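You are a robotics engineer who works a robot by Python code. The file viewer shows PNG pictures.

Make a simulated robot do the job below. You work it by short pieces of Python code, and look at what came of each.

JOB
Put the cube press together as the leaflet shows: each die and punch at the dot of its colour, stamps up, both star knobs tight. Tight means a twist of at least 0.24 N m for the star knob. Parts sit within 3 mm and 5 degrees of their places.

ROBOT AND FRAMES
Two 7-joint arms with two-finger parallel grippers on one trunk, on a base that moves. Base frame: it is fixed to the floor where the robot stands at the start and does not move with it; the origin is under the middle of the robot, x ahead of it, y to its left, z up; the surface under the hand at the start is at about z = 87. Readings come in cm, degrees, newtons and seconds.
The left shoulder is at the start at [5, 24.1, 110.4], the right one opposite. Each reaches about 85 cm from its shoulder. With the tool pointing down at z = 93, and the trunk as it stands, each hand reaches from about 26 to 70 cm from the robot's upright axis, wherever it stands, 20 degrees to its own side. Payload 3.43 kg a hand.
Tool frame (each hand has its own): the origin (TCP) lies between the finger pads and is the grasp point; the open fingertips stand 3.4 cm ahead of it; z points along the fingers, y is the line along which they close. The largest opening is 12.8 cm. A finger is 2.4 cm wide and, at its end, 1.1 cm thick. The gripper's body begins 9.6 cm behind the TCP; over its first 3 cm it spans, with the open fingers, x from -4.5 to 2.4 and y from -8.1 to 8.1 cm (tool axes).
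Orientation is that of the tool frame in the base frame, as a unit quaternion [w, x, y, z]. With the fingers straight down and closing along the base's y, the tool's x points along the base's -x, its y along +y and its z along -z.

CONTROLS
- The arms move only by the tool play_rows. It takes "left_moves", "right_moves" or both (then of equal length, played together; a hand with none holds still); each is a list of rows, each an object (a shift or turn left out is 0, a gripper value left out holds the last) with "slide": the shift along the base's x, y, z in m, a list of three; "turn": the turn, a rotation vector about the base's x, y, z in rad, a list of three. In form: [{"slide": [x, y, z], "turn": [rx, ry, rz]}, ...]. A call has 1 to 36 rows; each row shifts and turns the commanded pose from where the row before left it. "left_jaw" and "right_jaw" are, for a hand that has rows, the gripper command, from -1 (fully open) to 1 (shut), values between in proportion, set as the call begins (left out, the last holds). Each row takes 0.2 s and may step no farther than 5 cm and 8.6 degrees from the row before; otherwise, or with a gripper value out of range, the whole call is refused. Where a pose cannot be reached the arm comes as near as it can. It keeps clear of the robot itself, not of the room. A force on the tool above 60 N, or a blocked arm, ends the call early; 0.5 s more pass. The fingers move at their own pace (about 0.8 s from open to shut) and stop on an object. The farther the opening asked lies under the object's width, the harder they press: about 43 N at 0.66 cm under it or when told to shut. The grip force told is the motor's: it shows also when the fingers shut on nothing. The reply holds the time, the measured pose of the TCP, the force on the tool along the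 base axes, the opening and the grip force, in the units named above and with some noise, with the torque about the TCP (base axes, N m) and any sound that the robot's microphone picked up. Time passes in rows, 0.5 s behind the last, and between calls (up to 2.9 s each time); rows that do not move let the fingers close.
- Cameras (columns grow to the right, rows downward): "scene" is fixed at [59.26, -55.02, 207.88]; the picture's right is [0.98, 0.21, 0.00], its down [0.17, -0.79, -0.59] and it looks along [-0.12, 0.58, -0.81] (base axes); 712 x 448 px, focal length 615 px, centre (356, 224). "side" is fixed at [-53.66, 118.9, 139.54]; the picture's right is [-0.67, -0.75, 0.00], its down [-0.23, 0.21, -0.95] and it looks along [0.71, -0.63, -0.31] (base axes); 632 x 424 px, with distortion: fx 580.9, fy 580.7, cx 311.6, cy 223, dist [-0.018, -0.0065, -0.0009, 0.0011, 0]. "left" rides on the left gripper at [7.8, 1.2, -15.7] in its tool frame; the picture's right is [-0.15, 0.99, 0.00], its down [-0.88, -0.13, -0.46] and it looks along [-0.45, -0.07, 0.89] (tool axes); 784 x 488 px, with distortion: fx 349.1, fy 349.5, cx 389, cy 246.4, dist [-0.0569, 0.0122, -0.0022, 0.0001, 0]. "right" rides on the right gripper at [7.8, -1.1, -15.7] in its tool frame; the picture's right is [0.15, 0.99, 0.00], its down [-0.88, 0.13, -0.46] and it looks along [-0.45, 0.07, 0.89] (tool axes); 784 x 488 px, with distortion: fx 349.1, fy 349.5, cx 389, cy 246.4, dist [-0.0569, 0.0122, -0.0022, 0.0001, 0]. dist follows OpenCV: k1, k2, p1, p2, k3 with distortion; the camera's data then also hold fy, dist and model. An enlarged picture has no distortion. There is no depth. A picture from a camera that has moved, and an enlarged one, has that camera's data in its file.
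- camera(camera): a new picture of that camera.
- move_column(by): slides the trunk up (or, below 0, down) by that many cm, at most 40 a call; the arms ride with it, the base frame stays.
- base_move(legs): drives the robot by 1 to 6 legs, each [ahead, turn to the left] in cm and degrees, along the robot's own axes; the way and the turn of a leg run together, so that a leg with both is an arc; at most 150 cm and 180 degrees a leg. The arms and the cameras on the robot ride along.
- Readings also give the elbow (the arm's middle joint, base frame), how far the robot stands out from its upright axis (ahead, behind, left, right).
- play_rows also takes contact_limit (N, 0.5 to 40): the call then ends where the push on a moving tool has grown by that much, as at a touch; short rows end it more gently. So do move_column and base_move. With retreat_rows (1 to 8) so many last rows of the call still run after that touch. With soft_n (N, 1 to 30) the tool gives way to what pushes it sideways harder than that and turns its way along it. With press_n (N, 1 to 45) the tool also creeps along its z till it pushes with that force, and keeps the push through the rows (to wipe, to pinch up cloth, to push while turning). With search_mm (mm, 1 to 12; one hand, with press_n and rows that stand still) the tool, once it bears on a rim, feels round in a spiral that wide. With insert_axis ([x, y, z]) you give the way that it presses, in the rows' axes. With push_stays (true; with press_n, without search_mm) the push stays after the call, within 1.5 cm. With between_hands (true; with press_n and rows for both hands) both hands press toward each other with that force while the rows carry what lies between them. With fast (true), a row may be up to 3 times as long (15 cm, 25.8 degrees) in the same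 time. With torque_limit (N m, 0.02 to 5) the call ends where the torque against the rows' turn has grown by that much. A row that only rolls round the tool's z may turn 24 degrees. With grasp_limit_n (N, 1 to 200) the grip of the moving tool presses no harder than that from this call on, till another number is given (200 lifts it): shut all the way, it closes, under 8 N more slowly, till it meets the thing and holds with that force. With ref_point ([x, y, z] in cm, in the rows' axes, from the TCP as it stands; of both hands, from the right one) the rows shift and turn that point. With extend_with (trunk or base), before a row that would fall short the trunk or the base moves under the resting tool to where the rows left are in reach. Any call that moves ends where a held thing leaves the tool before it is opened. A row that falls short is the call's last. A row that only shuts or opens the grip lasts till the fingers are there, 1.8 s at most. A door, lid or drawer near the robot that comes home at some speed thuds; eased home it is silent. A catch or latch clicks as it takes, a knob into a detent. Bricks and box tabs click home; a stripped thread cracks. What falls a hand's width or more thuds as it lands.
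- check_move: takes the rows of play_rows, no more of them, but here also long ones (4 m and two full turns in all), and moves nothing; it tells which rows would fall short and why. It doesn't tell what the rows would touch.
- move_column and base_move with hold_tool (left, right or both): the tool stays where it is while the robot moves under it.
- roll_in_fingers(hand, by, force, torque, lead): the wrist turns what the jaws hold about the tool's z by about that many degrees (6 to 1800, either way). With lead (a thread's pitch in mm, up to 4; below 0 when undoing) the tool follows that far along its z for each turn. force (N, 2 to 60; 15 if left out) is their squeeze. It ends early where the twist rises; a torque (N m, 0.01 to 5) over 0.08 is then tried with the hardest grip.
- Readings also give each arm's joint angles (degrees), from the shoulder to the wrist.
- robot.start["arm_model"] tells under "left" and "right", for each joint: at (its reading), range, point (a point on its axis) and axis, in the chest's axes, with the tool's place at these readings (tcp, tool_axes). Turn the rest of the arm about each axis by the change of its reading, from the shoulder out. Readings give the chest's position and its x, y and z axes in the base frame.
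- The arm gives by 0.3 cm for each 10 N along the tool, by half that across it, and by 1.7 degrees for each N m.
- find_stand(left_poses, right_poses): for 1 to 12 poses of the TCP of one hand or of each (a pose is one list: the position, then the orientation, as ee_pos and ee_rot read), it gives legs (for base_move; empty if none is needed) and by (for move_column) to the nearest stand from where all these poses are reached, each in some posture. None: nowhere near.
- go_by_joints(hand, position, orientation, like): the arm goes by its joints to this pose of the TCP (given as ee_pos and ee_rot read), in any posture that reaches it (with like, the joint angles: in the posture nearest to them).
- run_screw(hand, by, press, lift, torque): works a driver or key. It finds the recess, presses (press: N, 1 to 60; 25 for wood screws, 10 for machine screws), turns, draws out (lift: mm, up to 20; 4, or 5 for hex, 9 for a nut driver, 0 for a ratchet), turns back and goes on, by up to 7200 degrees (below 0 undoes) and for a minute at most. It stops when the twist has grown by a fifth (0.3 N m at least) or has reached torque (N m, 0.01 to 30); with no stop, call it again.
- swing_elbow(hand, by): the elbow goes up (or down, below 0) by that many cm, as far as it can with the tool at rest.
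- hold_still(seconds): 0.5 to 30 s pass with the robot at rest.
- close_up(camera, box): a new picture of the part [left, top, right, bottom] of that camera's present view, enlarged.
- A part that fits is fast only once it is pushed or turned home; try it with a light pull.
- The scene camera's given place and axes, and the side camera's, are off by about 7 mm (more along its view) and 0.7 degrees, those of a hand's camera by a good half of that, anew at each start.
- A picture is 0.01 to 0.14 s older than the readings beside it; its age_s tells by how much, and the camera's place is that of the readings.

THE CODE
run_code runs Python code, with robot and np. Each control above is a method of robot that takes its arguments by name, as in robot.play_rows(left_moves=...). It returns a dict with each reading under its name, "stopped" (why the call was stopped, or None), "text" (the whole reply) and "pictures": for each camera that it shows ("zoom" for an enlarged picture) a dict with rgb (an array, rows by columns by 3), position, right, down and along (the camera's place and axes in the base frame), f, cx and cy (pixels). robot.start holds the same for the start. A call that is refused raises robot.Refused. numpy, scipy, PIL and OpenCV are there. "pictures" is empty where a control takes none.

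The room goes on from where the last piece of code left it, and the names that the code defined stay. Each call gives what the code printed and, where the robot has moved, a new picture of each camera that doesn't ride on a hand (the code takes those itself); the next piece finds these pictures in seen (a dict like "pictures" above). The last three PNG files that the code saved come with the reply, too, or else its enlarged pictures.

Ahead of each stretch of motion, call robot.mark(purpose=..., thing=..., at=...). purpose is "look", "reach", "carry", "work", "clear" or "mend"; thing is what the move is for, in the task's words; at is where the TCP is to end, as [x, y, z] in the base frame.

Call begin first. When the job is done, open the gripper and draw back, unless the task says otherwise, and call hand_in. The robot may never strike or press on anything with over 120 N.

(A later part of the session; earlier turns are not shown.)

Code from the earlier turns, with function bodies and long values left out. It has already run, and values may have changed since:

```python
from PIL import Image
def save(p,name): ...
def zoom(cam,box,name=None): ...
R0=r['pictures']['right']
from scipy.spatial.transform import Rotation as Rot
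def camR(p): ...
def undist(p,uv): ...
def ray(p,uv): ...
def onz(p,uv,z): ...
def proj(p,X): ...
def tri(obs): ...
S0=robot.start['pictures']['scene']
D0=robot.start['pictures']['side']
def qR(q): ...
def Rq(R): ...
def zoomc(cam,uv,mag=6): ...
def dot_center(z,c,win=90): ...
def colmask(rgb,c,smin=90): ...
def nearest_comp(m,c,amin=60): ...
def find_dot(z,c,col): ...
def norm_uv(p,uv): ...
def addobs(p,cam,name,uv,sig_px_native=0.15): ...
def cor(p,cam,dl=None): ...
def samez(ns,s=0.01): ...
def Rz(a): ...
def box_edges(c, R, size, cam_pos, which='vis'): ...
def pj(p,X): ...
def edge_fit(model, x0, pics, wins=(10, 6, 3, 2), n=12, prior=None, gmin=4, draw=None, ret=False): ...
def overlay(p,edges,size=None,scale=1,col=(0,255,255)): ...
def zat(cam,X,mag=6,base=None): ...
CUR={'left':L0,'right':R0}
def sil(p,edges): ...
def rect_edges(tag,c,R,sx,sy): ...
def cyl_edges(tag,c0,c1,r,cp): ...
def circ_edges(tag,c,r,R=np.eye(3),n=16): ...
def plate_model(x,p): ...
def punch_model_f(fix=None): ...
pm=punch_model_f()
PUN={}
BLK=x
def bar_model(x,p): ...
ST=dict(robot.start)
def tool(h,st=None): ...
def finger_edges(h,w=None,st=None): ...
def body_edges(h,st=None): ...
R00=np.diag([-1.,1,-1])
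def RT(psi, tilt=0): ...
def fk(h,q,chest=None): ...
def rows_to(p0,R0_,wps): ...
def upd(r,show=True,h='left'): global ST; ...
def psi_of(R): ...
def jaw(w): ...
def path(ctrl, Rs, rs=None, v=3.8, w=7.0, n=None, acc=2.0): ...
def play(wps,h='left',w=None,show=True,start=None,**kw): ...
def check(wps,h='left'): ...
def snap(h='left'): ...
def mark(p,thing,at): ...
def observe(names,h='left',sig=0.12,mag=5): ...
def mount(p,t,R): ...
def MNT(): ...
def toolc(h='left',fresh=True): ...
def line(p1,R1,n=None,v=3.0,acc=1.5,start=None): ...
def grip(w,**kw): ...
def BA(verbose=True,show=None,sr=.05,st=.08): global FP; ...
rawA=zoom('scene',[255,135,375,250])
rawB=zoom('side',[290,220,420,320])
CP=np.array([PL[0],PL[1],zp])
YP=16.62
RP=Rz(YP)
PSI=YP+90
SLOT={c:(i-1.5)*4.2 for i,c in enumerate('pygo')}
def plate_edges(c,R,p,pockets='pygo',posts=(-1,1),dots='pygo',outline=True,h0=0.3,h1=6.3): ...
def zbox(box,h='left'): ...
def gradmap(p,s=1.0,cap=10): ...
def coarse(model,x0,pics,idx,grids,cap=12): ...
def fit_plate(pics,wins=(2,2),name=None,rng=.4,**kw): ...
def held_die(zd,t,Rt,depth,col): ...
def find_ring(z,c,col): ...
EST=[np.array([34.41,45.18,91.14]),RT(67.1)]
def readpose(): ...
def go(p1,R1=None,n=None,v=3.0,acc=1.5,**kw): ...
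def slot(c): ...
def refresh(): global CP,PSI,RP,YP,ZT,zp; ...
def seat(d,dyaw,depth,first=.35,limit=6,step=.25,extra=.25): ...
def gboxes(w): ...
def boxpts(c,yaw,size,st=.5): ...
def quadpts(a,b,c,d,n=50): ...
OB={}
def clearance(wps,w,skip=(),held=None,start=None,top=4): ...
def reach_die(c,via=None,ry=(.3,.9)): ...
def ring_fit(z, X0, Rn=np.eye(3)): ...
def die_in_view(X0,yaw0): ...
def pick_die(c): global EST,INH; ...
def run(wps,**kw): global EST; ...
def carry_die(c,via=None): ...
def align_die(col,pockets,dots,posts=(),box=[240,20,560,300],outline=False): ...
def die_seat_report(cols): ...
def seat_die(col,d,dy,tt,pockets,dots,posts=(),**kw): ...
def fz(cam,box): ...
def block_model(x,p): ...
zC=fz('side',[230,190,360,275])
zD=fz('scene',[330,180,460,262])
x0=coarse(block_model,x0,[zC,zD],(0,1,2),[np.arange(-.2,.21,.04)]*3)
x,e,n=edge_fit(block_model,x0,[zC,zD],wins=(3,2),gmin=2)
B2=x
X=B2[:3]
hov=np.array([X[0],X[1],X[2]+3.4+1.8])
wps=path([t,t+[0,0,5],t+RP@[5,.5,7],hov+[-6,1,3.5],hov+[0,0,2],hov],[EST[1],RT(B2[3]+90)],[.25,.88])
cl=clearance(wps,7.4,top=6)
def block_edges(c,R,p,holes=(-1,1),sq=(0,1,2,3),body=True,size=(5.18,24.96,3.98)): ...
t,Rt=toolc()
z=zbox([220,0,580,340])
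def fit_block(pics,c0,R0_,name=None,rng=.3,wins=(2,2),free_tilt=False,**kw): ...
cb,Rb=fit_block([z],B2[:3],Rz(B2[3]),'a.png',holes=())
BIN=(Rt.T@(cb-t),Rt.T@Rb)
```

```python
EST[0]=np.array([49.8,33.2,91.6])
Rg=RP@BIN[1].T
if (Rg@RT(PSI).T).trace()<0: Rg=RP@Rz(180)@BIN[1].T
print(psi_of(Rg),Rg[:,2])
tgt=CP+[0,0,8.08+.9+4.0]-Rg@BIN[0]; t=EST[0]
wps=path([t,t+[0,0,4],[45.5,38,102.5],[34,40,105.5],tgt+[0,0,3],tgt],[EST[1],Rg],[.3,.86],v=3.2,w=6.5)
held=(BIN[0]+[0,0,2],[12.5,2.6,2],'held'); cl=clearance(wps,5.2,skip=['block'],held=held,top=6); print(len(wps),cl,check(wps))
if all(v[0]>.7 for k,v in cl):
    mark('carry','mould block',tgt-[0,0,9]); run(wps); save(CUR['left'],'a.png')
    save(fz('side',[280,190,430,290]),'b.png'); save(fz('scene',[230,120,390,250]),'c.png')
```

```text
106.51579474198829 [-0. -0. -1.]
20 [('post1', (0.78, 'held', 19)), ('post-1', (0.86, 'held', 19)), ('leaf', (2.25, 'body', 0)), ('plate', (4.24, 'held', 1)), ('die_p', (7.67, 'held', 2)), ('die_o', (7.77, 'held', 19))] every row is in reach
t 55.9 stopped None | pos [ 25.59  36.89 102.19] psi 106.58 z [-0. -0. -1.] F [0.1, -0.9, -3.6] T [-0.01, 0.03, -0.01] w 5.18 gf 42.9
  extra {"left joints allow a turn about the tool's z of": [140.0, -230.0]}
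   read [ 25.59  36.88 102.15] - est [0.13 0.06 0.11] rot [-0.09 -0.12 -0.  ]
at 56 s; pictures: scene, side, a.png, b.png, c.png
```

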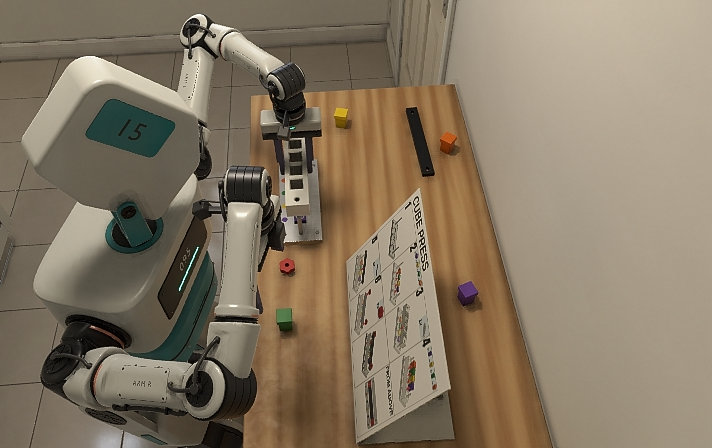

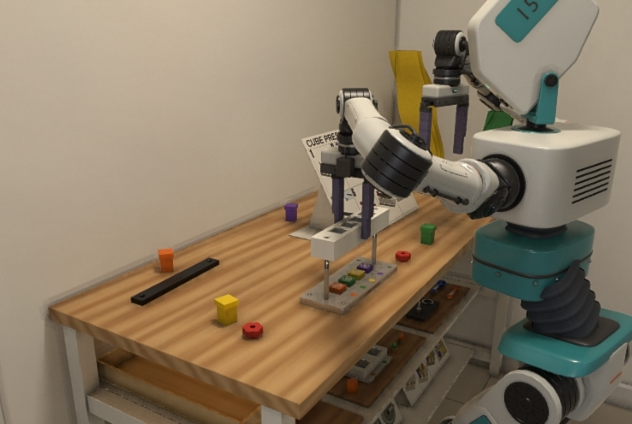

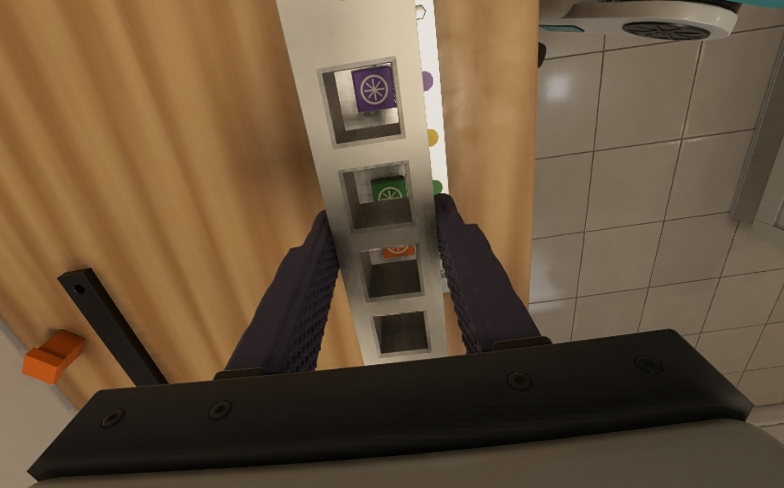

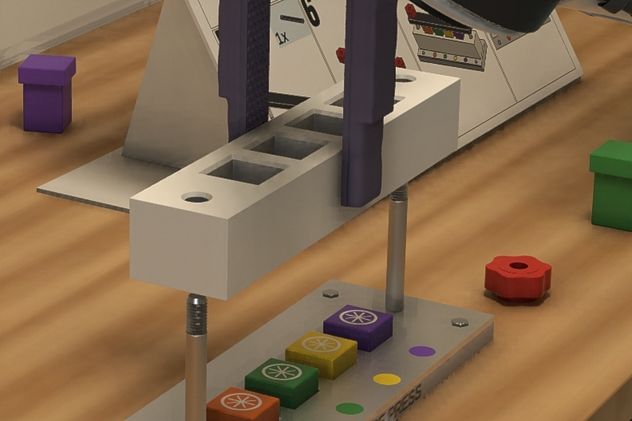

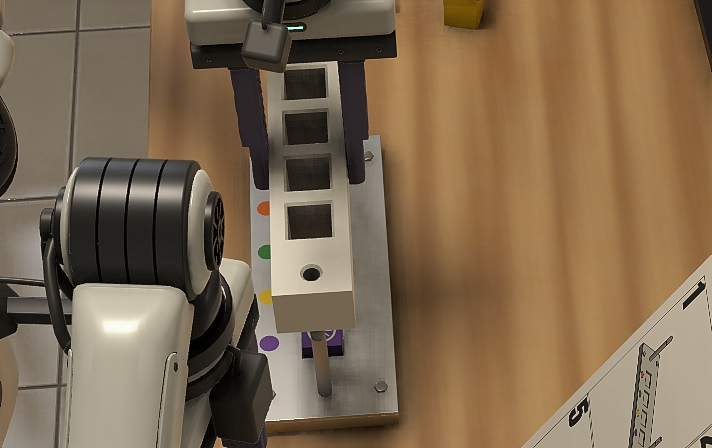

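```python
def post_fit(pics,h0,h1):
    out={}
    for s in(-1,1):
        P=CP+RP@[0,s*10.8,0]
        model=lambda x,p:cyl_edges('a',P+[x[0],x[1],h0],P+[x[0],x[1],h1],x[2],p['position'])
        x,e,n=edge_fit(model,[0,0,.495],pics,wins=(3,2),gmin=1.5,prior=lambda x:np.r_[x[:2]/.3,(x[2]-.495)/.02]); print('post',s,np.round(RP.T@[x[0],x[1],0],3).tolist(),x[2],e,n)
post_fit([rawA and cor(rawA,'scene'),cor(rawB,'side')],3,6.2)
def block_now(c0,R0_,name='a.png'):
    pics=[zat('side',c0+R0_@[0,7,-2],6),zat('side',c0+R0_@[0,-7,-2],6),zat('scene',c0+R0_@[0,-6,-1],6),zat('scene',c0+R0_@[0,3,0],6)]
    cb,Rb=fit_block(pics,c0,R0_,None,rng=.36,free_tilt=True)
    ims=[overlay(p,block_edges(cb,Rb,p),(620,420)) for p in pics]; Image.fromarray(np.vstack([np.hstack(ims[:2]),np.hstack(ims[2:])])).save(name)
    report(cb,Rb); return cb,Rb
def report(cb,Rb,th=4):
    if Rb[:,1]@RP[:,1]<0: Rb=Rb@Rz(180)
    for s in(-1,1): print(' hole',s,'bottom, plate axes',np.round(RP.T@(cb+Rb@[0,s*10.8,-th]-CP)-[0,s*10.8,0],3).tolist())
    print(' rot (plate axes)',np.round(np.degrees(Rot.from_matrix(RP.T@Rb).as_rotvec()),2))
cb,Rb=block_now(CP+[0,0,13.05],RP)
# the hand camera's view: block, and the purple stamp seen through it
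t,Rt=toolc(); z=zbox([220,0,580,340]); cb2,Rb2=fit_block([z],t+Rt@BIN[0],Rt@BIN[1],'b.png',holes=())
X,yaw,zz,E=die_in_view(slot('p')+[0,0,1.09],YP); off=X-(slot('p')+RP@[-.025,-.01,1.09]); print('hand picture offset',off); report(cb2-off,Rb2); print('in hand',Rt.T@(cb2-t))
```

```text
post -1 [0.011, 0.001, 0.0] 0.4891086446764068 0.03663003193405377 51
post 1 [0.013, -0.002, 0.0] 0.4859235108364179 0.09927305888777446 51
block offset [0.082, 0.022, 0.039, -0.296, 0.221, -0.038] res 0.21 1571
 hole -1 bottom, plate axes [0.058, -0.017, 9.131]
 hole 1 bottom, plate axes [0.072, -0.018, 9.048]
 rot (plate axes) [-0.22  0.3  -0.04]
block offset [-0.001, -0.008, 0.025, -0.017, -0.007, -0.007] res 0.26 368
hand picture offset [ 0.07  0.01 -0.  ]
 hole -1 bottom, plate axes [0.056, -0.006, 9.125]
 hole 1 bottom, plate axes [0.085, -0.006, 9.041]
 rot (plate axes) [-0.22 -0.12 -0.08]
in hand [ 0.25 -0.    0.49]
at 56 s; pictures: a.png, b.png
```

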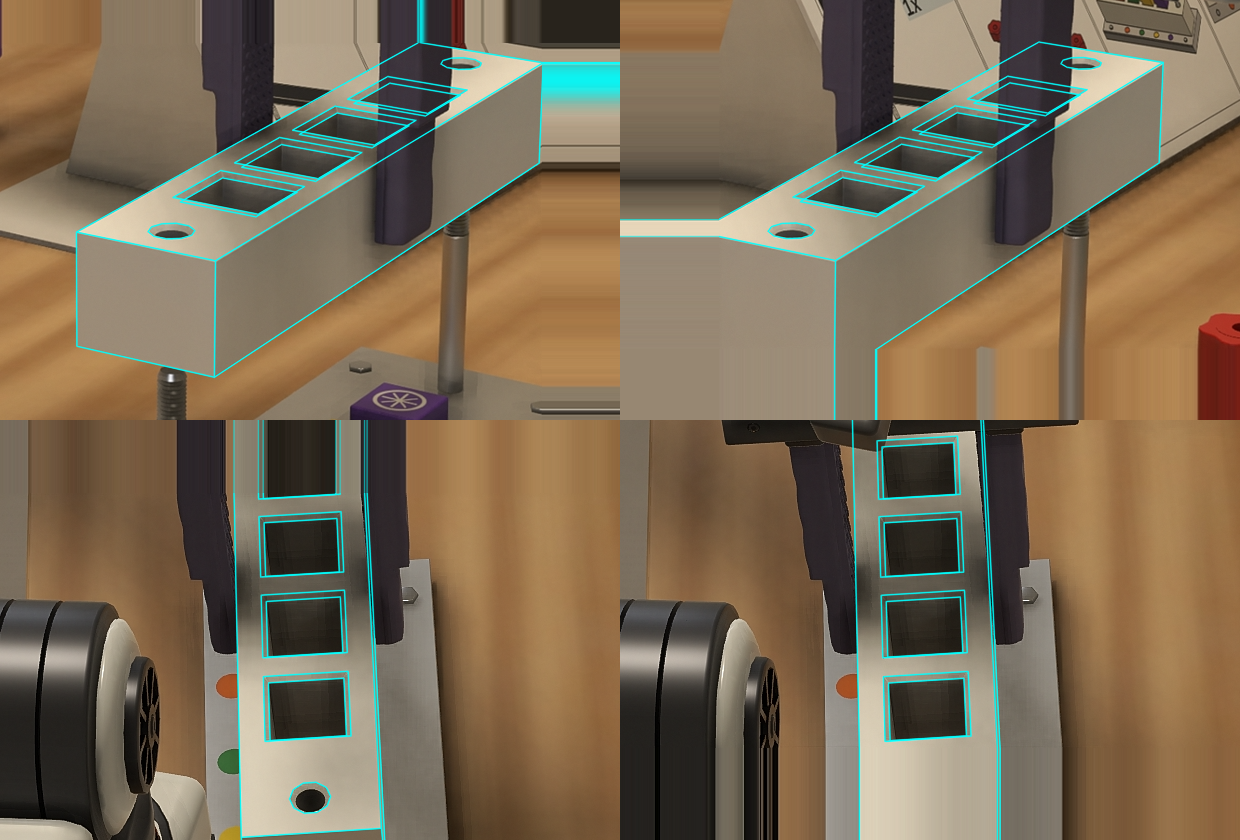

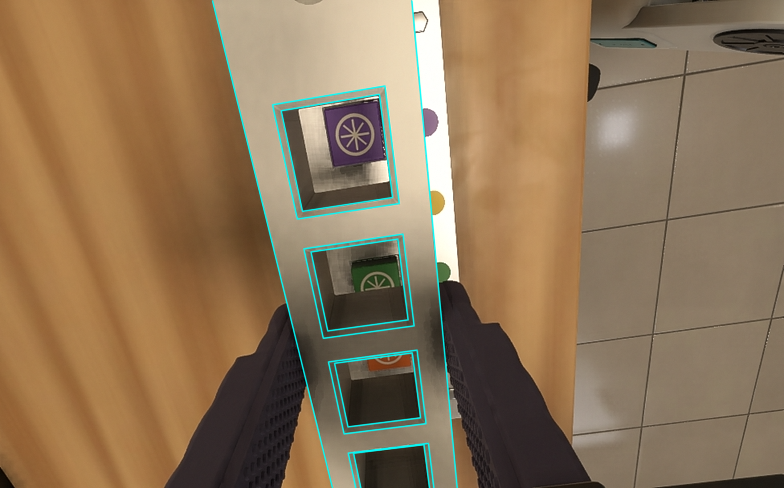

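```python
EST[0]=t-off; t0=EST[0].copy()
R1=Rot.from_rotvec(RP@np.radians([.2,0,.05])).as_matrix()@EST[1]; p1=t0+RP@[-.055,.012,-.45]
zs=np.r_[np.arange(.45,7.5,.5),np.arange(7.75,9.36,.3)]
wps=[(np.array([p1[0],p1[1],t0[2]-z]),R1) for z in zs]; print(len(wps),'seat at',t0[2]-9.08)
mark('carry','mould block',[p1[0],p1[1],t0[2]-9.08]); r=run(wps,contact_limit=12)
cb,Rb=block_now(CP+[0,0,13.05-(t0[2]-EST[0][2])],RP)
```

```text
21 seat at 93.03502226256074
t 60.5 stopped None | pos [25.41 36.83 93.02] psi 106.67 z [-0. -0. -1.] F [-0.7, -0.2, 3.6] T [-0.22, -0.27, 0.1] w 5.18 gf 42.9
  extra {"left joints allow a turn about the tool's z of": [140.0, -230.0]}
   read [25.41 36.84 92.98] - est [-0.05 -0.01  0.11] rot [-0.15 -0.12  0.05]
block offset [-0.062, 0.044, 0.174, 0.042, 0.139, 0.056] res 0.22 1484
 hole -1 bottom, plate axes [-0.045, 0.065, -0.041]
 hole 1 bottom, plate axes [-0.066, 0.065, -0.011]
 rot (plate axes) [0.08 0.12 0.06]
at 61 s; pictures: scene, side, a.png
```

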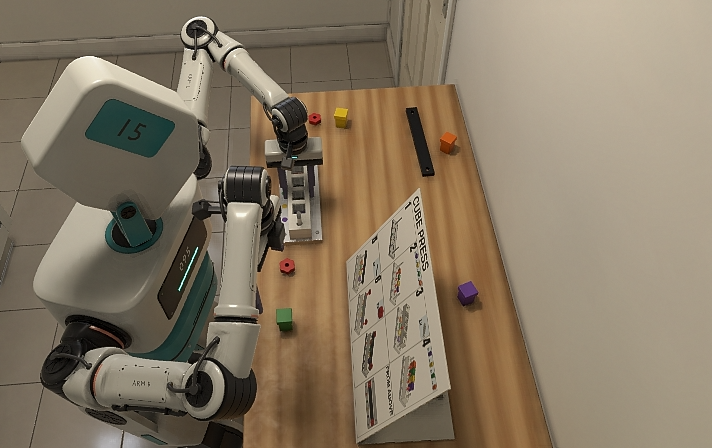

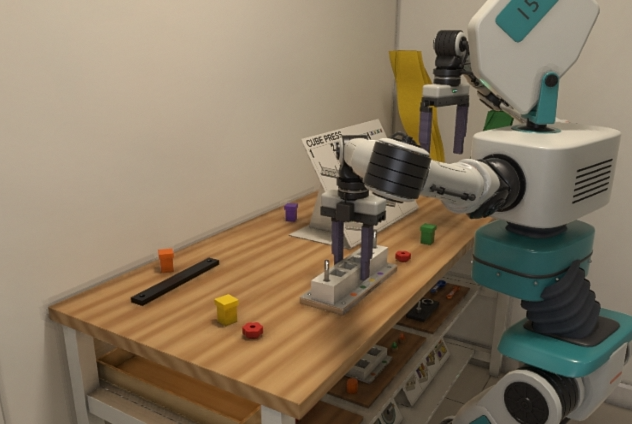

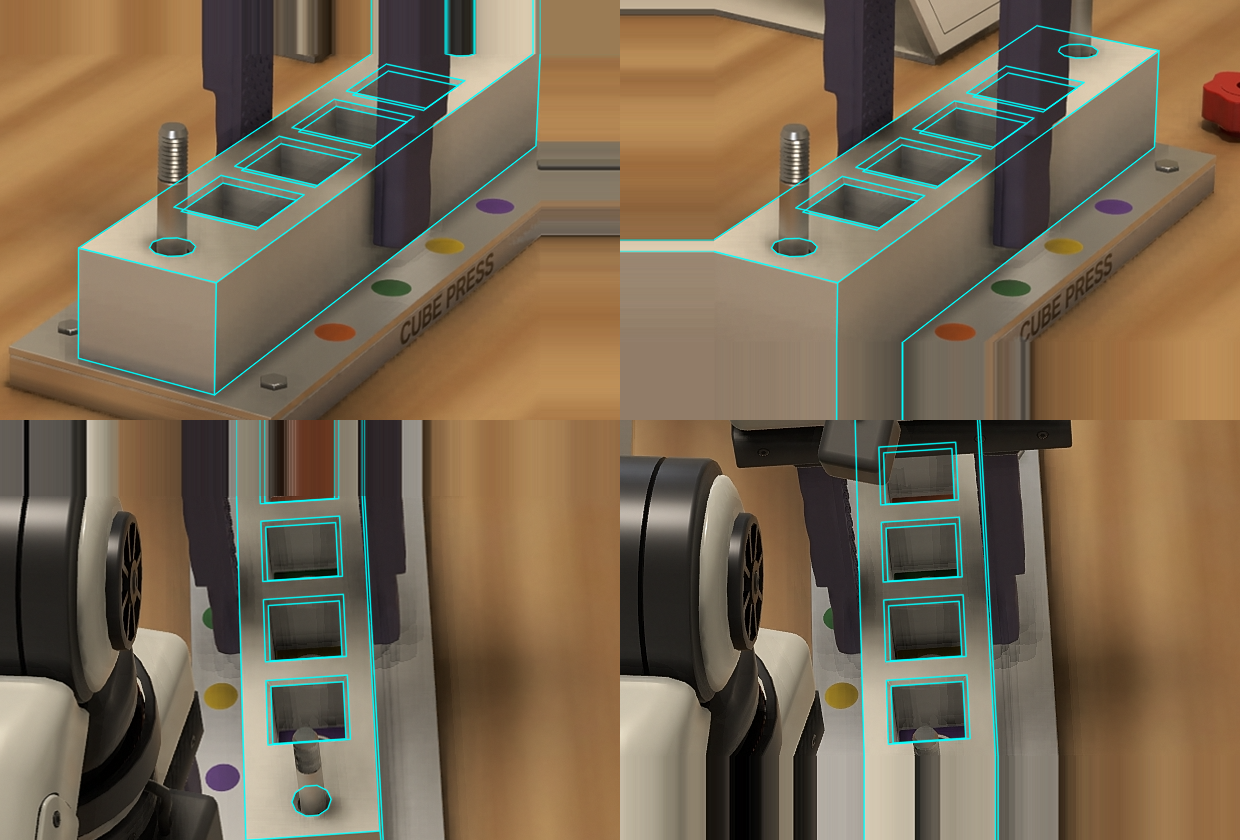

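```python
EST[0]=EST[0]+[0,0,0.0]
BT=CP+[0,0,4.0]; OB['block']=boxpts(BT,YP,(5.2,25,4),.7)
for k in 'ogyp': OB.pop('die_'+k,None)
ZT=87.0
P2={}
for c in 'ogyp':
    x0=PUN[c].copy(); x0[:3]+=[.15,.05,-.42]; x0[4:]=[3.26,3.26,1.1,2.72]
    pics=[zat(k,x0[:3]-[0,0,2],6) for k in('scene','side')]
    x0=coarse(pm,x0,pics,(0,1,2),[np.arange(-.36,.37,.04)]*3,cap=6)
    x,e,n=edge_fit(pm,x0,pics,wins=(3,2),gmin=2); print(c,x,e,n); P2[c]=x; OB['pun_'+c]=boxpts(x[:3],x[3],(3.3,3.3,4.6))
zL=fz('scene',[330,180,460,262]); zL2=fz('side',[270,120,375,190]); save(zL2,'a.png')
w1=onz(cor(S0,'scene'),(455,85),87); w2=onz(cor(S0,'scene'),(545,447),87); print('wall',w1,w2,RP.T@w1,RP.T@w2)
OB['wall']=quadpts(w1,w2,w2+[0,0,45],w1+[0,0,45],110)
print('yellow thing',onz(cor(D0,'side'),(428,176),87),onz(cor(R0,'right'),(25,365),87))
def punch_grasp(c,k,tilt,x=None):
    x=P2[c] if x is None else x; R=RT(x[3]+90*k,tilt); zt=R[:,2]; a=np.radians(abs(tilt)); hdir=np.array([zt[0],zt[1],0]); hdir/=np.linalg.norm(hdir)+1e-9
    low=1.2 if tilt==0 else 1.42
    tip=x[:3]+[0,0,-low+1.2*np.sin(a)]+hdir*min(.9,1.3*np.sin(a)); return tip-3.4*zt,R
def arm_clear(p,R,names=('leaf','wall')):
    W=p-23.6*R[:,2]; S=np.array([5,24.1,110.5]); d=np.linalg.norm(W-S); u=(W-S)/d; a=(31.07**2-30.07**2+d*d)/(2*d); h=np.sqrt(max(31.07**2-a*a,0))
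    e1=np.cross([0,0,1],u); e1/=np.linalg.norm(e1); e2=np.cross(u,e1); out=[]
    for sw in(0,30,60,90):
        E=S+a*u+h*(np.cos(np.radians(sw))*e1+np.sin(np.radians(sw))*e2); L=E+(W-E)*np.linspace(0,1,30)[:,None]
        out.append(round(float(min(np.linalg.norm(OB[n][:,None]-L[None],axis=2).min() for n in names)),1))
    return W,round(d,1),out
for tilt in(45,50,55,60):
    p,R=punch_grasp('p',2,tilt); print(tilt,p,arm_clear(p,R),clearance([(p,R)],5.2,start=(p,R),skip=['pun_p'],top=2))
```

```text
o [ 59.63  62.08  91.66 -25.16   3.25   3.28   1.08   2.69] 0.41175124007843433 307
g [31.31  2.66 91.65 17.29  3.26  3.26  1.12  2.73] 0.45741471104564463 275
y [29.77 65.7  91.69 -0.24  3.24  3.24  1.11  2.7 ] 0.33015852549766467 295
p [ 69.11  16.95  91.67 -55.     3.24   3.24   1.13   2.68] 0.38637509743399945 269
wall [59.04 88.64 87.  ] [ 87.44 -12.48  87.  ] [81.86 68.13 87.  ] [ 80.26 -36.89  87.  ]
yellow thing [ 75.96 -56.2   87.  ] [ 76.19 -56.54  87.  ]
45 [68.25 18.18 93.5 ] (array([ 58.68,  31.85, 110.19]), np.float64(54.2), [8.4, 8.2, 7.6, 6.5]) [('leaf', (1.59, 'body', 0)), ('wall', (5.37, 'body', 0))]
50 [68.14 18.35 93.35] (array([ 57.77,  33.16, 108.52]), np.float64(53.6), [9.8, 9.6, 9.1, 7.9]) [('leaf', (1.87, 'body', 0)), ('wall', (5.65, 'tip', 0))]
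55 [68.03 18.49 93.18] (array([ 56.94,  34.33, 106.72]), np.float64(53.1), [11.1, 11.0, 10.4, 9.1]) [('leaf', (2.45, 'body', 0)), ('wall', (5.68, 'tip', 0))]
60 [67.94 18.63 92.99] (array([ 56.22,  35.37, 104.79]), np.float64(52.8), [12.4, 12.3, 11.6, 10.2]) [('leaf', (3.04, 'finger', 0)), ('wall', (5.71, 'tip', 0))]
at 61 s; pictures: a.png
```

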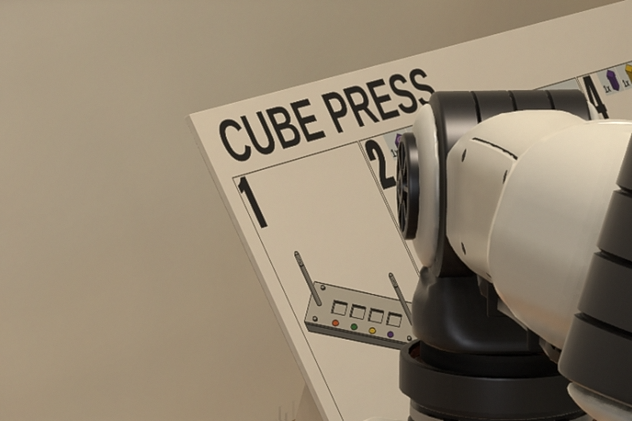

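```python
zCc=cor(zC['raw'],'side'); Sc=cor(S0,'scene'); Dc=cor(D0,'side')
TL=tri([(cor(zL['raw'],'scene'),(490,43)),(zL2,(189,114))]); print(TL); TL=TL[0]
f0=onz(zCc,(385,183),87.3); nl=np.array([-.257,.966,0]); o,d=ray(zCc,(432,3)); f1=o+d*((f0-o)@nl)/(d@nl); print('fin',f0,f1)
BL=np.array([41.0,21.2,87.0]); up=TL-BL; al=-nl*41.7
nf=np.cross(up,al); s=((BL-f0)@nf)/((f1-f0)@nf); f2=f0+s*(f1-f0); print('fin top',f2); f3=BL+nl*((f0-BL)@nl)
OB['leaf']=np.vstack([quadpts(BL,TL,TL+al,BL+al,60),quadpts(f3,f0,f2,f2),quadpts(f0,f2,f2-nl*25,f0-nl*25,40)])
TP=55; pg,Rgp=punch_grasp('p',2,TP); pre=pg-Rgp[:,2]*3.5+[0,0,1.0]; t=EST[0]
wps=path([t,t+[0,0,5.5],t+RP@[8,0,9],[52,38,104],pre-Rgp[:,2]*9,pre],[EST[1],Rgp],[.15,.72]); WPS=wps
print(len(wps),clearance(wps,6.6,top=5)); print([arm_clear(p,R)[2] for p,R in wps[-8:]])
print(clearance([(pg,Rgp)],6.6,start=wps[-1]))
Rpl=RT(PSI,TP); inh=Rgp.T@(P2['p'][:3]-pg); ppl=slot('p')+[0,0,1.09+4.65]-Rpl@inh
print(ppl,clearance([(ppl,Rpl)],3.25,start=(ppl+[0,0,4],Rpl),top=4))
print(check(wps[::2]+[wps[-1],(pg,Rgp),(pre-Rgp[:,2]*9,Rgp),(ppl+[0,0,8],Rpl),(ppl,Rpl)]))
```

```text
(array([ 55.39,  24.91, 113.5 ]), [0.05, 0.05])
fin [60.47 17.67 87.3 ] [57.47 16.88 98.44]
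fin top [ 54.78  16.16 108.42]
17 [('block', (0.32, 'tip', 1)), ('plate', (1.16, 'tip', 0)), ('pun_p', (2.5, 'tip', 16)), ('leaf', (2.88, 'body', 16)), ('wall', (5.96, 'tip', 16))]
[[25.2, 25.2, 25.2, 25.2], [23.7, 23.7, 23.7, 23.7], [22.7, 22.7, 22.7, 22.7], [20.4, 20.4, 20.4, 20.4], [17.3, 17.3, 17.3, 17.2], [14.5, 14.5, 14.5, 14.2], [12.7, 12.7, 12.7, 12.1], [12.2, 12.2, 12.2, 11.4]]
[('pun_p', (1.65, 'tip', 0)), ('leaf', (3.17, 'cam', 0)), ('wall', (5.03, 'tip', 0)), ('bar', (18.95, 'wrist', 0))]
[26.79 32.35 95.79] [('block', (0.42, 'tip', 0)), ('post-1', (2.65, 'tip', 0)), ('post1', (2.82, 'box', 0)), ('plate', (4.26, 'tip', 0))]
every row is in reach
at 61 s; pictures: scene, side
```

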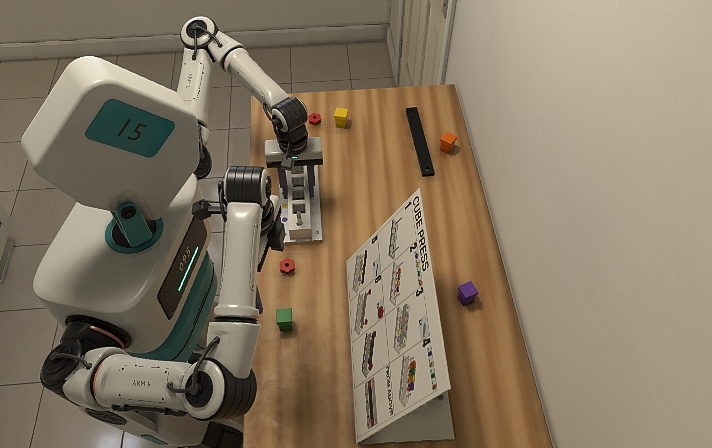

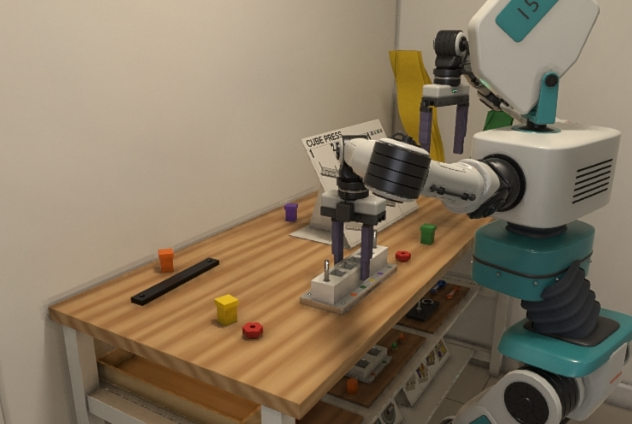

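```python
t=EST[0]; pre=pg-Rgp[:,2]*6+[0,0,1.0]
wps=path([t,t+[0,0,4],t+[0,0,7.5],t+RP@[10,0,10],[52,38,104.5],pre-Rgp[:,2]*8,pre],[EST[1],Rgp],[.17,.76]); cl=clearance(wps,6.8,top=5); print(len(wps),cl)
if all(v[0]>.6 for k,v in cl):
    mark('clear','mould block',t+[0,0,5]); grip(6.8)
    mark('reach','purple punch',pg); run(wps); print(ST['left_elbow'],ST['left_joint angles']); save(CUR['left'],'a.png')
    save(fz('scene',[360,140,520,320]),'b.png'); save(fz('side',[200,110,380,250]),'c.png')
```

```text
17 [('block', (0.79, 'tip', 0)), ('plate', (1.16, 'tip', 0)), ('leaf', (2.88, 'body', 16)), ('pun_p', (4.64, 'tip', 16)), ('wall', (6.55, 'tip', 16))]
t 61.5 stopped None | pos [25.41 36.84 93.02] psi 106.67 z [-0. -0. -1.] F [0.3, -0.2, -0.1] T [-0.01, 0.01, -0.02] w 6.81 gf 0.0
  extra {'left_mean force': [-0.21, 0.12, -0.86], 'right_mean force': [0.23, -0.09, -0.05], "left joints allow a turn about the tool's z of": [140.0, -230.0]}
t 65.3 stopped None | pos [65.42 22.47 97.53] psi 125.13 z [ 0.47 -0.67 -0.57] F [0.5, 0.3, -0.5] T [-0.02, -0.01, 0.04] w 6.81 gf 0.1
  extra {"left joints allow a turn about the tool's z of": [100.0, -260.0]}
   read [65.4  22.52 97.5 ] - est [ 0.19  0.   -0.12] rot [-0.21 -0.01  0.07]
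[26.16, 45.47, 119.16] [-64.4, 134.4, 46.3, 73.6, -10.1, 37.8, -72.0]
at 65 s; pictures: scene, side, a.png, b.png, c.png
```

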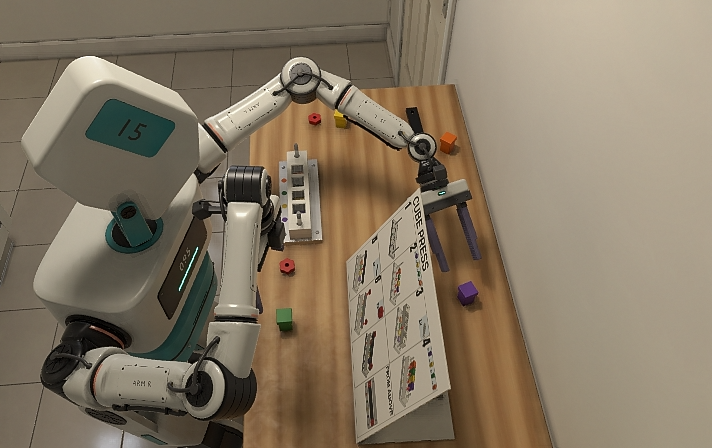

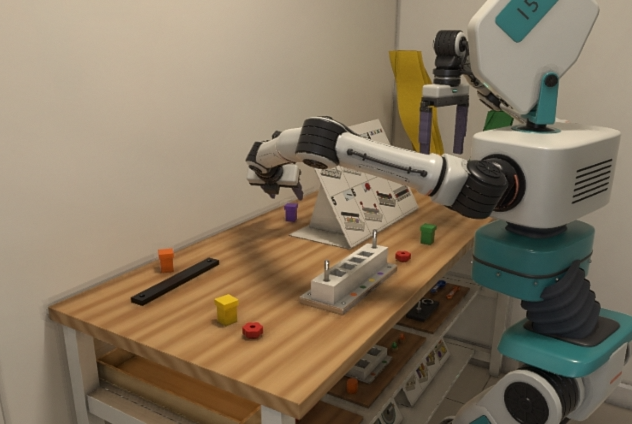

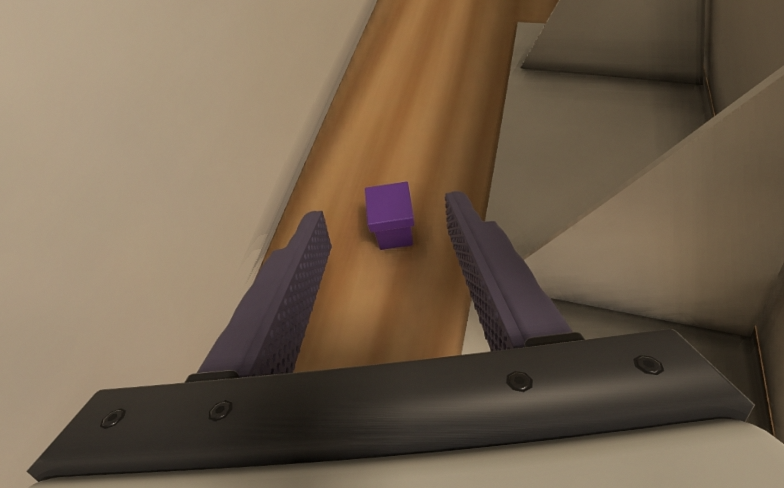

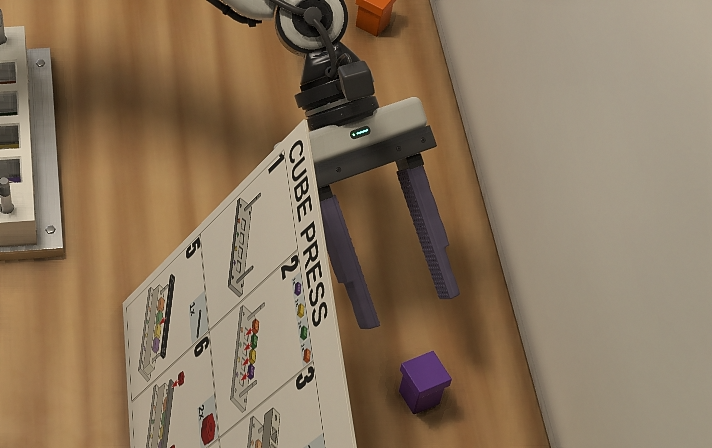

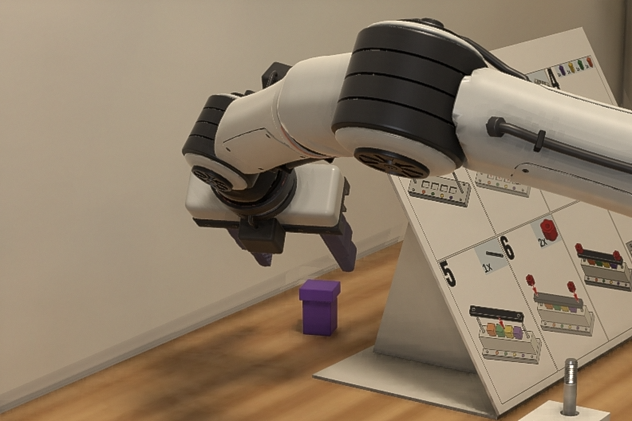

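```python
HW,HH,SW,PH=3.26,1.1,2.72,4.66
def hidden(P,cp,c,R,size):
    # is P hidden behind the box (top centre c)?
    o=R.T@(cp-c)+[0,0,size[2]/2]; e=R.T@(P-c)+[0,0,size[2]/2]; d=e-o; h=np.array(size)/2-.02
    with np.errstate(divide='ignore'): t1=(-h-o)/d; t2=(h-o)/d
    a=np.minimum(t1,t2).max(); b=np.maximum(t1,t2).min(); return a<b and a<1
def punch_edges(c,R,p,c_vis=None,shank=True):
    cp=p['position']; E=[(('h',)+k,A,B) for k,A,B in box_edges(c,R,(HW,HW,HH),cp)]
    if shank:
        for k,A,B in box_edges(c,R,(SW,SW,PH),cp):
            if k[0]=='v':
                for j,(a,b) in enumerate(((.3,.65),(.65,1))): E.append((('s',j)+k,A+(B-A)*a,A+(B-A)*b))
            elif k[2]==1: E.append((('s',)+k,A,B))
    return E
def fit_punch(pics,c0,R0_,name=None,rng=.4,zs=.3,tilt=.05,shank=True,wins=(3,2)):
    T=lambda x:(c0+x[:3],Rot.from_rotvec(np.radians(x[3:6])).as_matrix()@R0_)
    keep={id(p):[k for k,A,B in punch_edges(c0,R0_,p,shank=shank) if k[0]=='h' or not hidden((A+B)/2,p['position'],c0,R0_,(HW,HW,HH))] for p in pics}
    def model(x,p):
        D={k:(A,B) for k,A,B in punch_edges(*T(x),p,shank=shank)}; D0={k:(A,B) for k,A,B in punch_edges(c0,R0_,p,shank=shank)}
        return [(k,)+D.get(k,D0[k]) for k in keep[id(p)]]
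    g=np.arange(-rng,rng+.01,.03)
    x0=coarse(model,np.zeros(6),pics,(0,1,2,5),(g,g,np.arange(-zs,zs+.01,.06),(-1,0,1)),cap=4)
    x,e,n=edge_fit(model,x0,pics,wins=wins,gmin=1,prior=lambda x:np.r_[x[:2]/.3,x[2]/(zs/3),x[3:5]/tilt,x[5]/2])
    print('punch offset',np.round(x,3).tolist(),'res %.2f'%e,n)
    if name: Image.fromarray(np.hstack([overlay(p,model(x,p),(420,420)) for p in pics])).save(name)
    return T(x)
t,Rt=toolc(); z=zat('left',P2['p'][:3]-[0,0,2],5); cp_,Rp_=fit_punch([z],P2['p'][:3],Rz(P2['p'][3]),'a.png')
print('toolc',t,'est',EST[0],'=> true tcp',t-(cp_-P2['p'][:3]))
```

```text
punch offset [0.056, 0.194, 0.154, -0.042, -0.002, 0.651] res 0.65 150
toolc [65.38 22.58 97.47] est [65.21 22.52 97.62] => true tcp [65.33 22.39 97.32]
at 65 s; pictures: a.png
```

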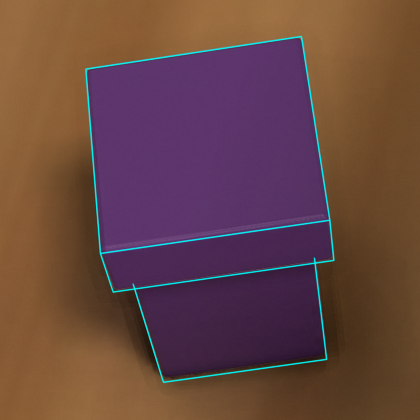

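```python
p1=pg+[-.06,.07,.08]; R1=Rz(.4)@Rgp
run(path([EST[0],p1-Rgp[:,2]*2.5+[0,0,.3],p1],[EST[1],R1],v=2.2,acc=1.5),w=5.2)
grip(0,grasp_limit_n=35)
def punch_in_hand(c0,R0_,name='a.png',**kw):
    t,Rt=toolc(); z=zat('left',c0-[0,0,1],5); c,R=fit_punch([z],c0,R0_,name,**kw); return (Rt.T@(c-t),Rt.T@R),t,Rt
PIN,t,Rt=punch_in_hand(P2['p'][:3],Rz(P2['p'][3]+.5)); print('in hand',PIN[0],'planned',inh,t)
save(fz('scene',[420,230,510,320]),'b.png'); save(CUR['left'],'c.png')
```

```text
t 66.7 stopped None | pos [67.92 18.63 93.31] psi 125.54 z [ 0.48 -0.67 -0.57] F [-0.5, 0.0, 0.6] T [-0.02, -0.01, 0.01] w 5.18 gf 0.0
  extra {'left hand out of reach, approached as far as the arm can': 'row 5 (row 5: joint 1, 2 at its end (1 is at the shoulder); short by 0.4 cm and 0.0 degrees)', "left joints allow a turn about the tool's z of": [80.0, -260.0]}
   read [67.89 18.73 93.36] - est [-0.08  0.17  0.1 ] rot [-0.15 -0.43  0.08]
t 67.9 stopped None | pos [67.94 18.61 93.34] psi 125.54 z [ 0.48 -0.67 -0.57] F [-0.3, 0.7, 0.4] T [0.01, -0.01, -0.02] w 3.2 gf 34.2
  extra {'left_mean force': [0.23, -0.03, 0.01], 'right_mean force': [-0.11, 0.07, 0.15], "left joints allow a turn about the tool's z of": [80.0, -260.0]}
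punch offset [-0.048, 0.194, 0.179, 0.22, 0.005, 0.397] res 0.66 125
in hand [-0.14  0.01  2.6 ] planned [-0.16 -0.    2.41] [67.87 18.83 93.44]
at 68 s; pictures: scene, side, a.png, b.png, c.png
```

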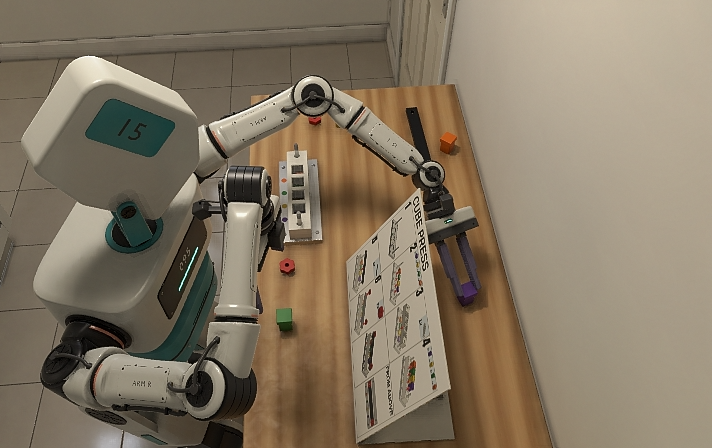

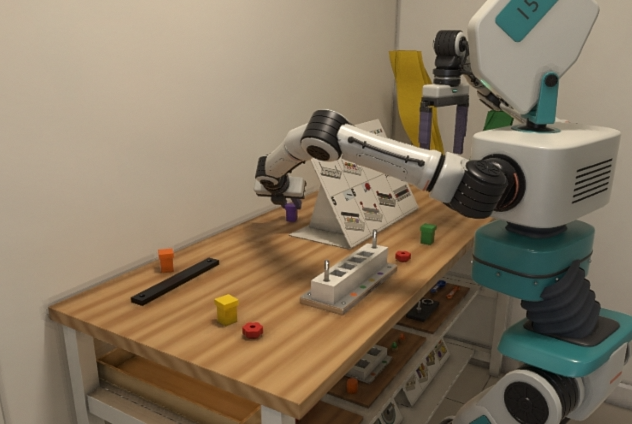

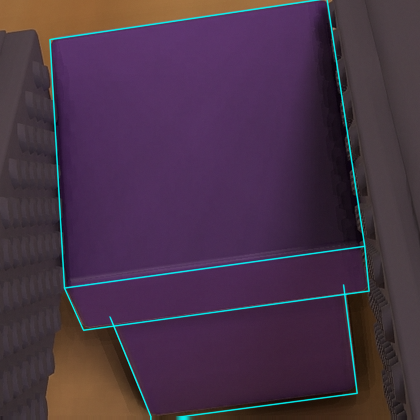

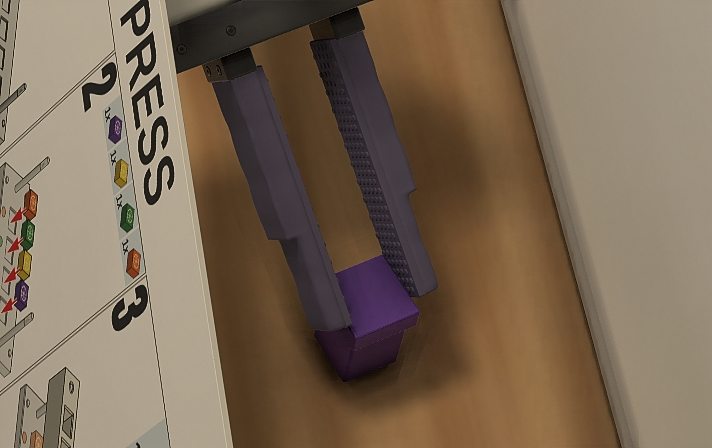

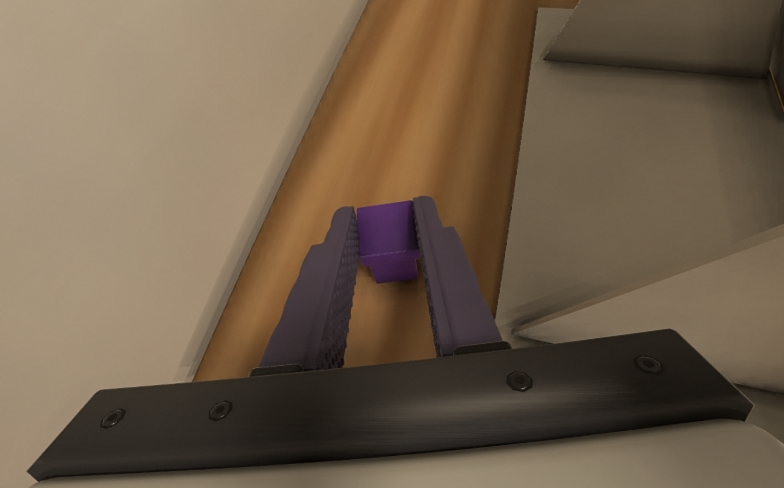

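```python
EST[0]=np.array([67.93,18.63,93.33])
def place_R(Rin,near):
    return max([RP@Rz(90*k)@Rin.T for k in range(4)],key=lambda R:(R@near.T).trace())
def punch_held(PIN): return ((PIN[0]+PIN[1]@[0,0,-PH/2],PIN[1]),[1.5,1.5,PH/2],'held')
Rg=place_R(PIN[1],RT(PSI,TP)); tgt=slot('p')+[0,0,4+.8+PH]-Rg@PIN[0]; t=EST[0]; zt=EST[1][:,2]
wps=path([t,t+[0,0,2.2]-zt*1.0,t-zt*13+[0,0,1],[50,37,104],tgt+RP@[7,0,4],tgt+[0,0,3],tgt],[EST[1],Rg],[.3,.8],v=3.5)
cl=clearance(wps,3.25,skip=['pun_p'],held=punch_held(PIN),top=5); print(len(wps),cl,check(wps)); print([arm_clear(p,R)[2][1] for p,R in wps[:7]])
if all(v[0]>.6 for k,v in cl):
    mark('carry','purple punch',tgt-[0,0,3.7]); run(wps); print(ST['left_elbow'],ST['left_joint angles']); save(CUR['left'],'a.png')
    save(zat('scene',slot('p')+[0,0,6],6),'b.png'); save(zat('side',slot('p')+[0,0,6],6),'c.png')
```

```text
18 [('block', (0.8, 'held', 17)), ('post-1', (2.4, 'held', 17)), ('leaf', (2.48, 'body', 2)), ('plate', (4.74, 'held', 17)), ('post1', (5.72, 'box', 17))] every row is in reach
[10.9, 11.5, 13.3, 15.8, 18.6, 21.6, 23.3]
t 71.9 stopped None | pos [26.76 32.7  99.81] psi 106.26 z [ 0.23 -0.79 -0.56] F [0.4, 0.0, -1.0] T [-0.02, 0.01, -0.01] w 3.2 gf 34.0
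  extra {"left joints allow a turn about the tool's z of": [100.0, -310.0]}
   read [26.71 32.7  99.72] - est [-0.05  0.16  0.14] rot [-0.1  -0.27  0.15]
[-5.9, 48.66, 125.92] [38.2, 130.7, -59.3, 125.2, -6.8, 63.3, -106.4]
at 72 s; pictures: scene, side, a.png, b.png, c.png
```

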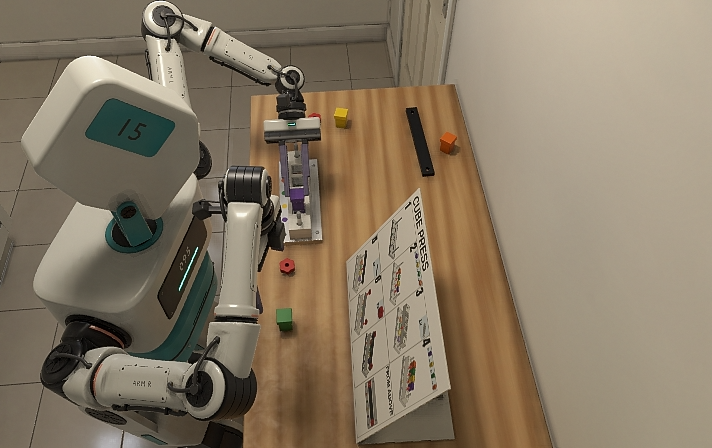

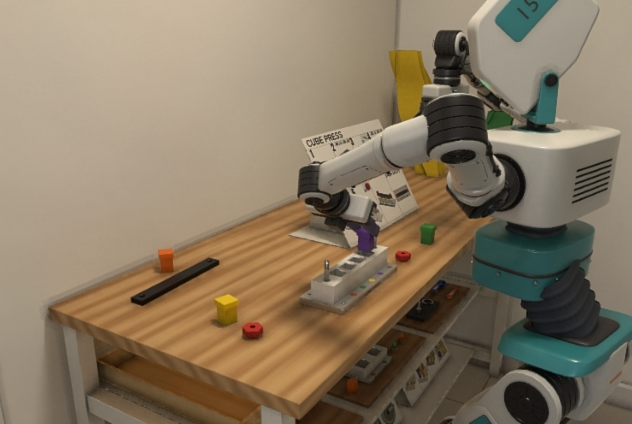

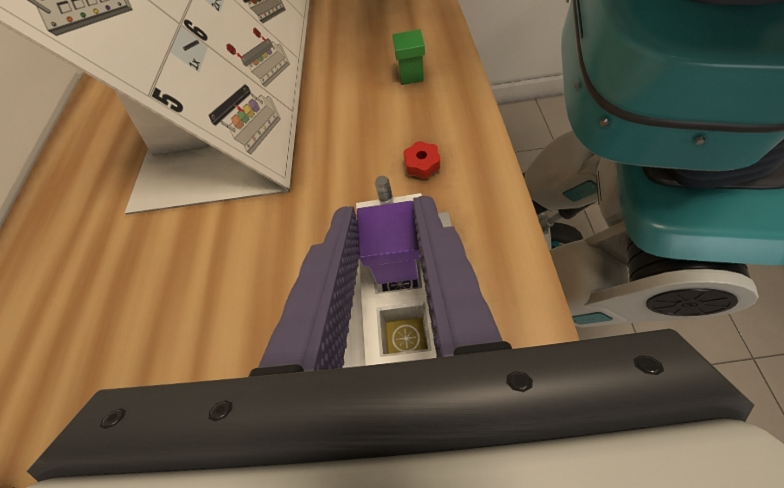

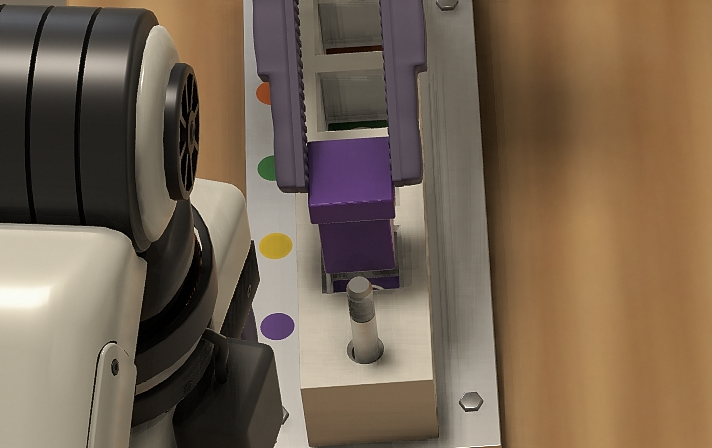

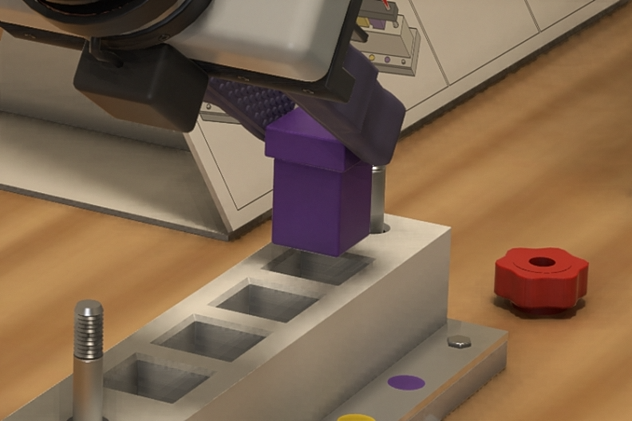

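```python
pics=[zat('side',BT+RP@[0,5,-1],6),zat('scene',BT+RP@[0,-6,-1],6)]
CB,RB=fit_block(pics,BT,RP,None,rng=.2); report(CB,RB)
def hole(c): return CB+RB@[0,SLOT[c],0]
def align_punch(c,name='a.png',cams=('scene','side'),tilt=.5):
    c0=EST[0]+EST[1]@PIN[0]; R0_=EST[1]@PIN[1]
    pics=[zat(k,c0-[0,0,2.3],6) for k in cams]; cc,R=fit_punch(pics,c0,R0_,name,tilt=tilt,wins=(3,2,2))
    R=max([R@Rz(90*k) for k in range(4)],key=lambda Q:(Q@RB.T).trace()); foot=cc+R@[0,0,-PH]; rv=np.degrees(Rot.from_matrix(RB@R.T).as_rotvec())
    print('foot rel hole (plate axes)',np.round(RB.T@(foot-hole(c)),3).tolist(),'head',np.round(RB.T@(cc-hole(c)),3).tolist(),'rot needed',rv)
    return cc,R,foot,rv
cc,R,foot,rv=align_punch('p')
```

```text
block offset [-0.076, 0.048, -0.017, 0.114, 0.034, 0.071] res 0.24 782
 hole -1 bottom, plate axes [-0.046, 0.076, -0.039]
 hole 1 bottom, plate axes [-0.073, 0.076, 0.005]
 rot (plate axes) [ 0.12 -0.    0.07]
punch offset [-0.104, 0.031, 0.09, -0.653, -0.551, 0.187] res 0.45 318
foot rel hole (plate axes) [-0.012, -0.07, 0.921] head [-0.04, 0.003, 5.58] rot needed [ 0.77  0.59 -0.12]
at 72 s; pictures: a.png
```

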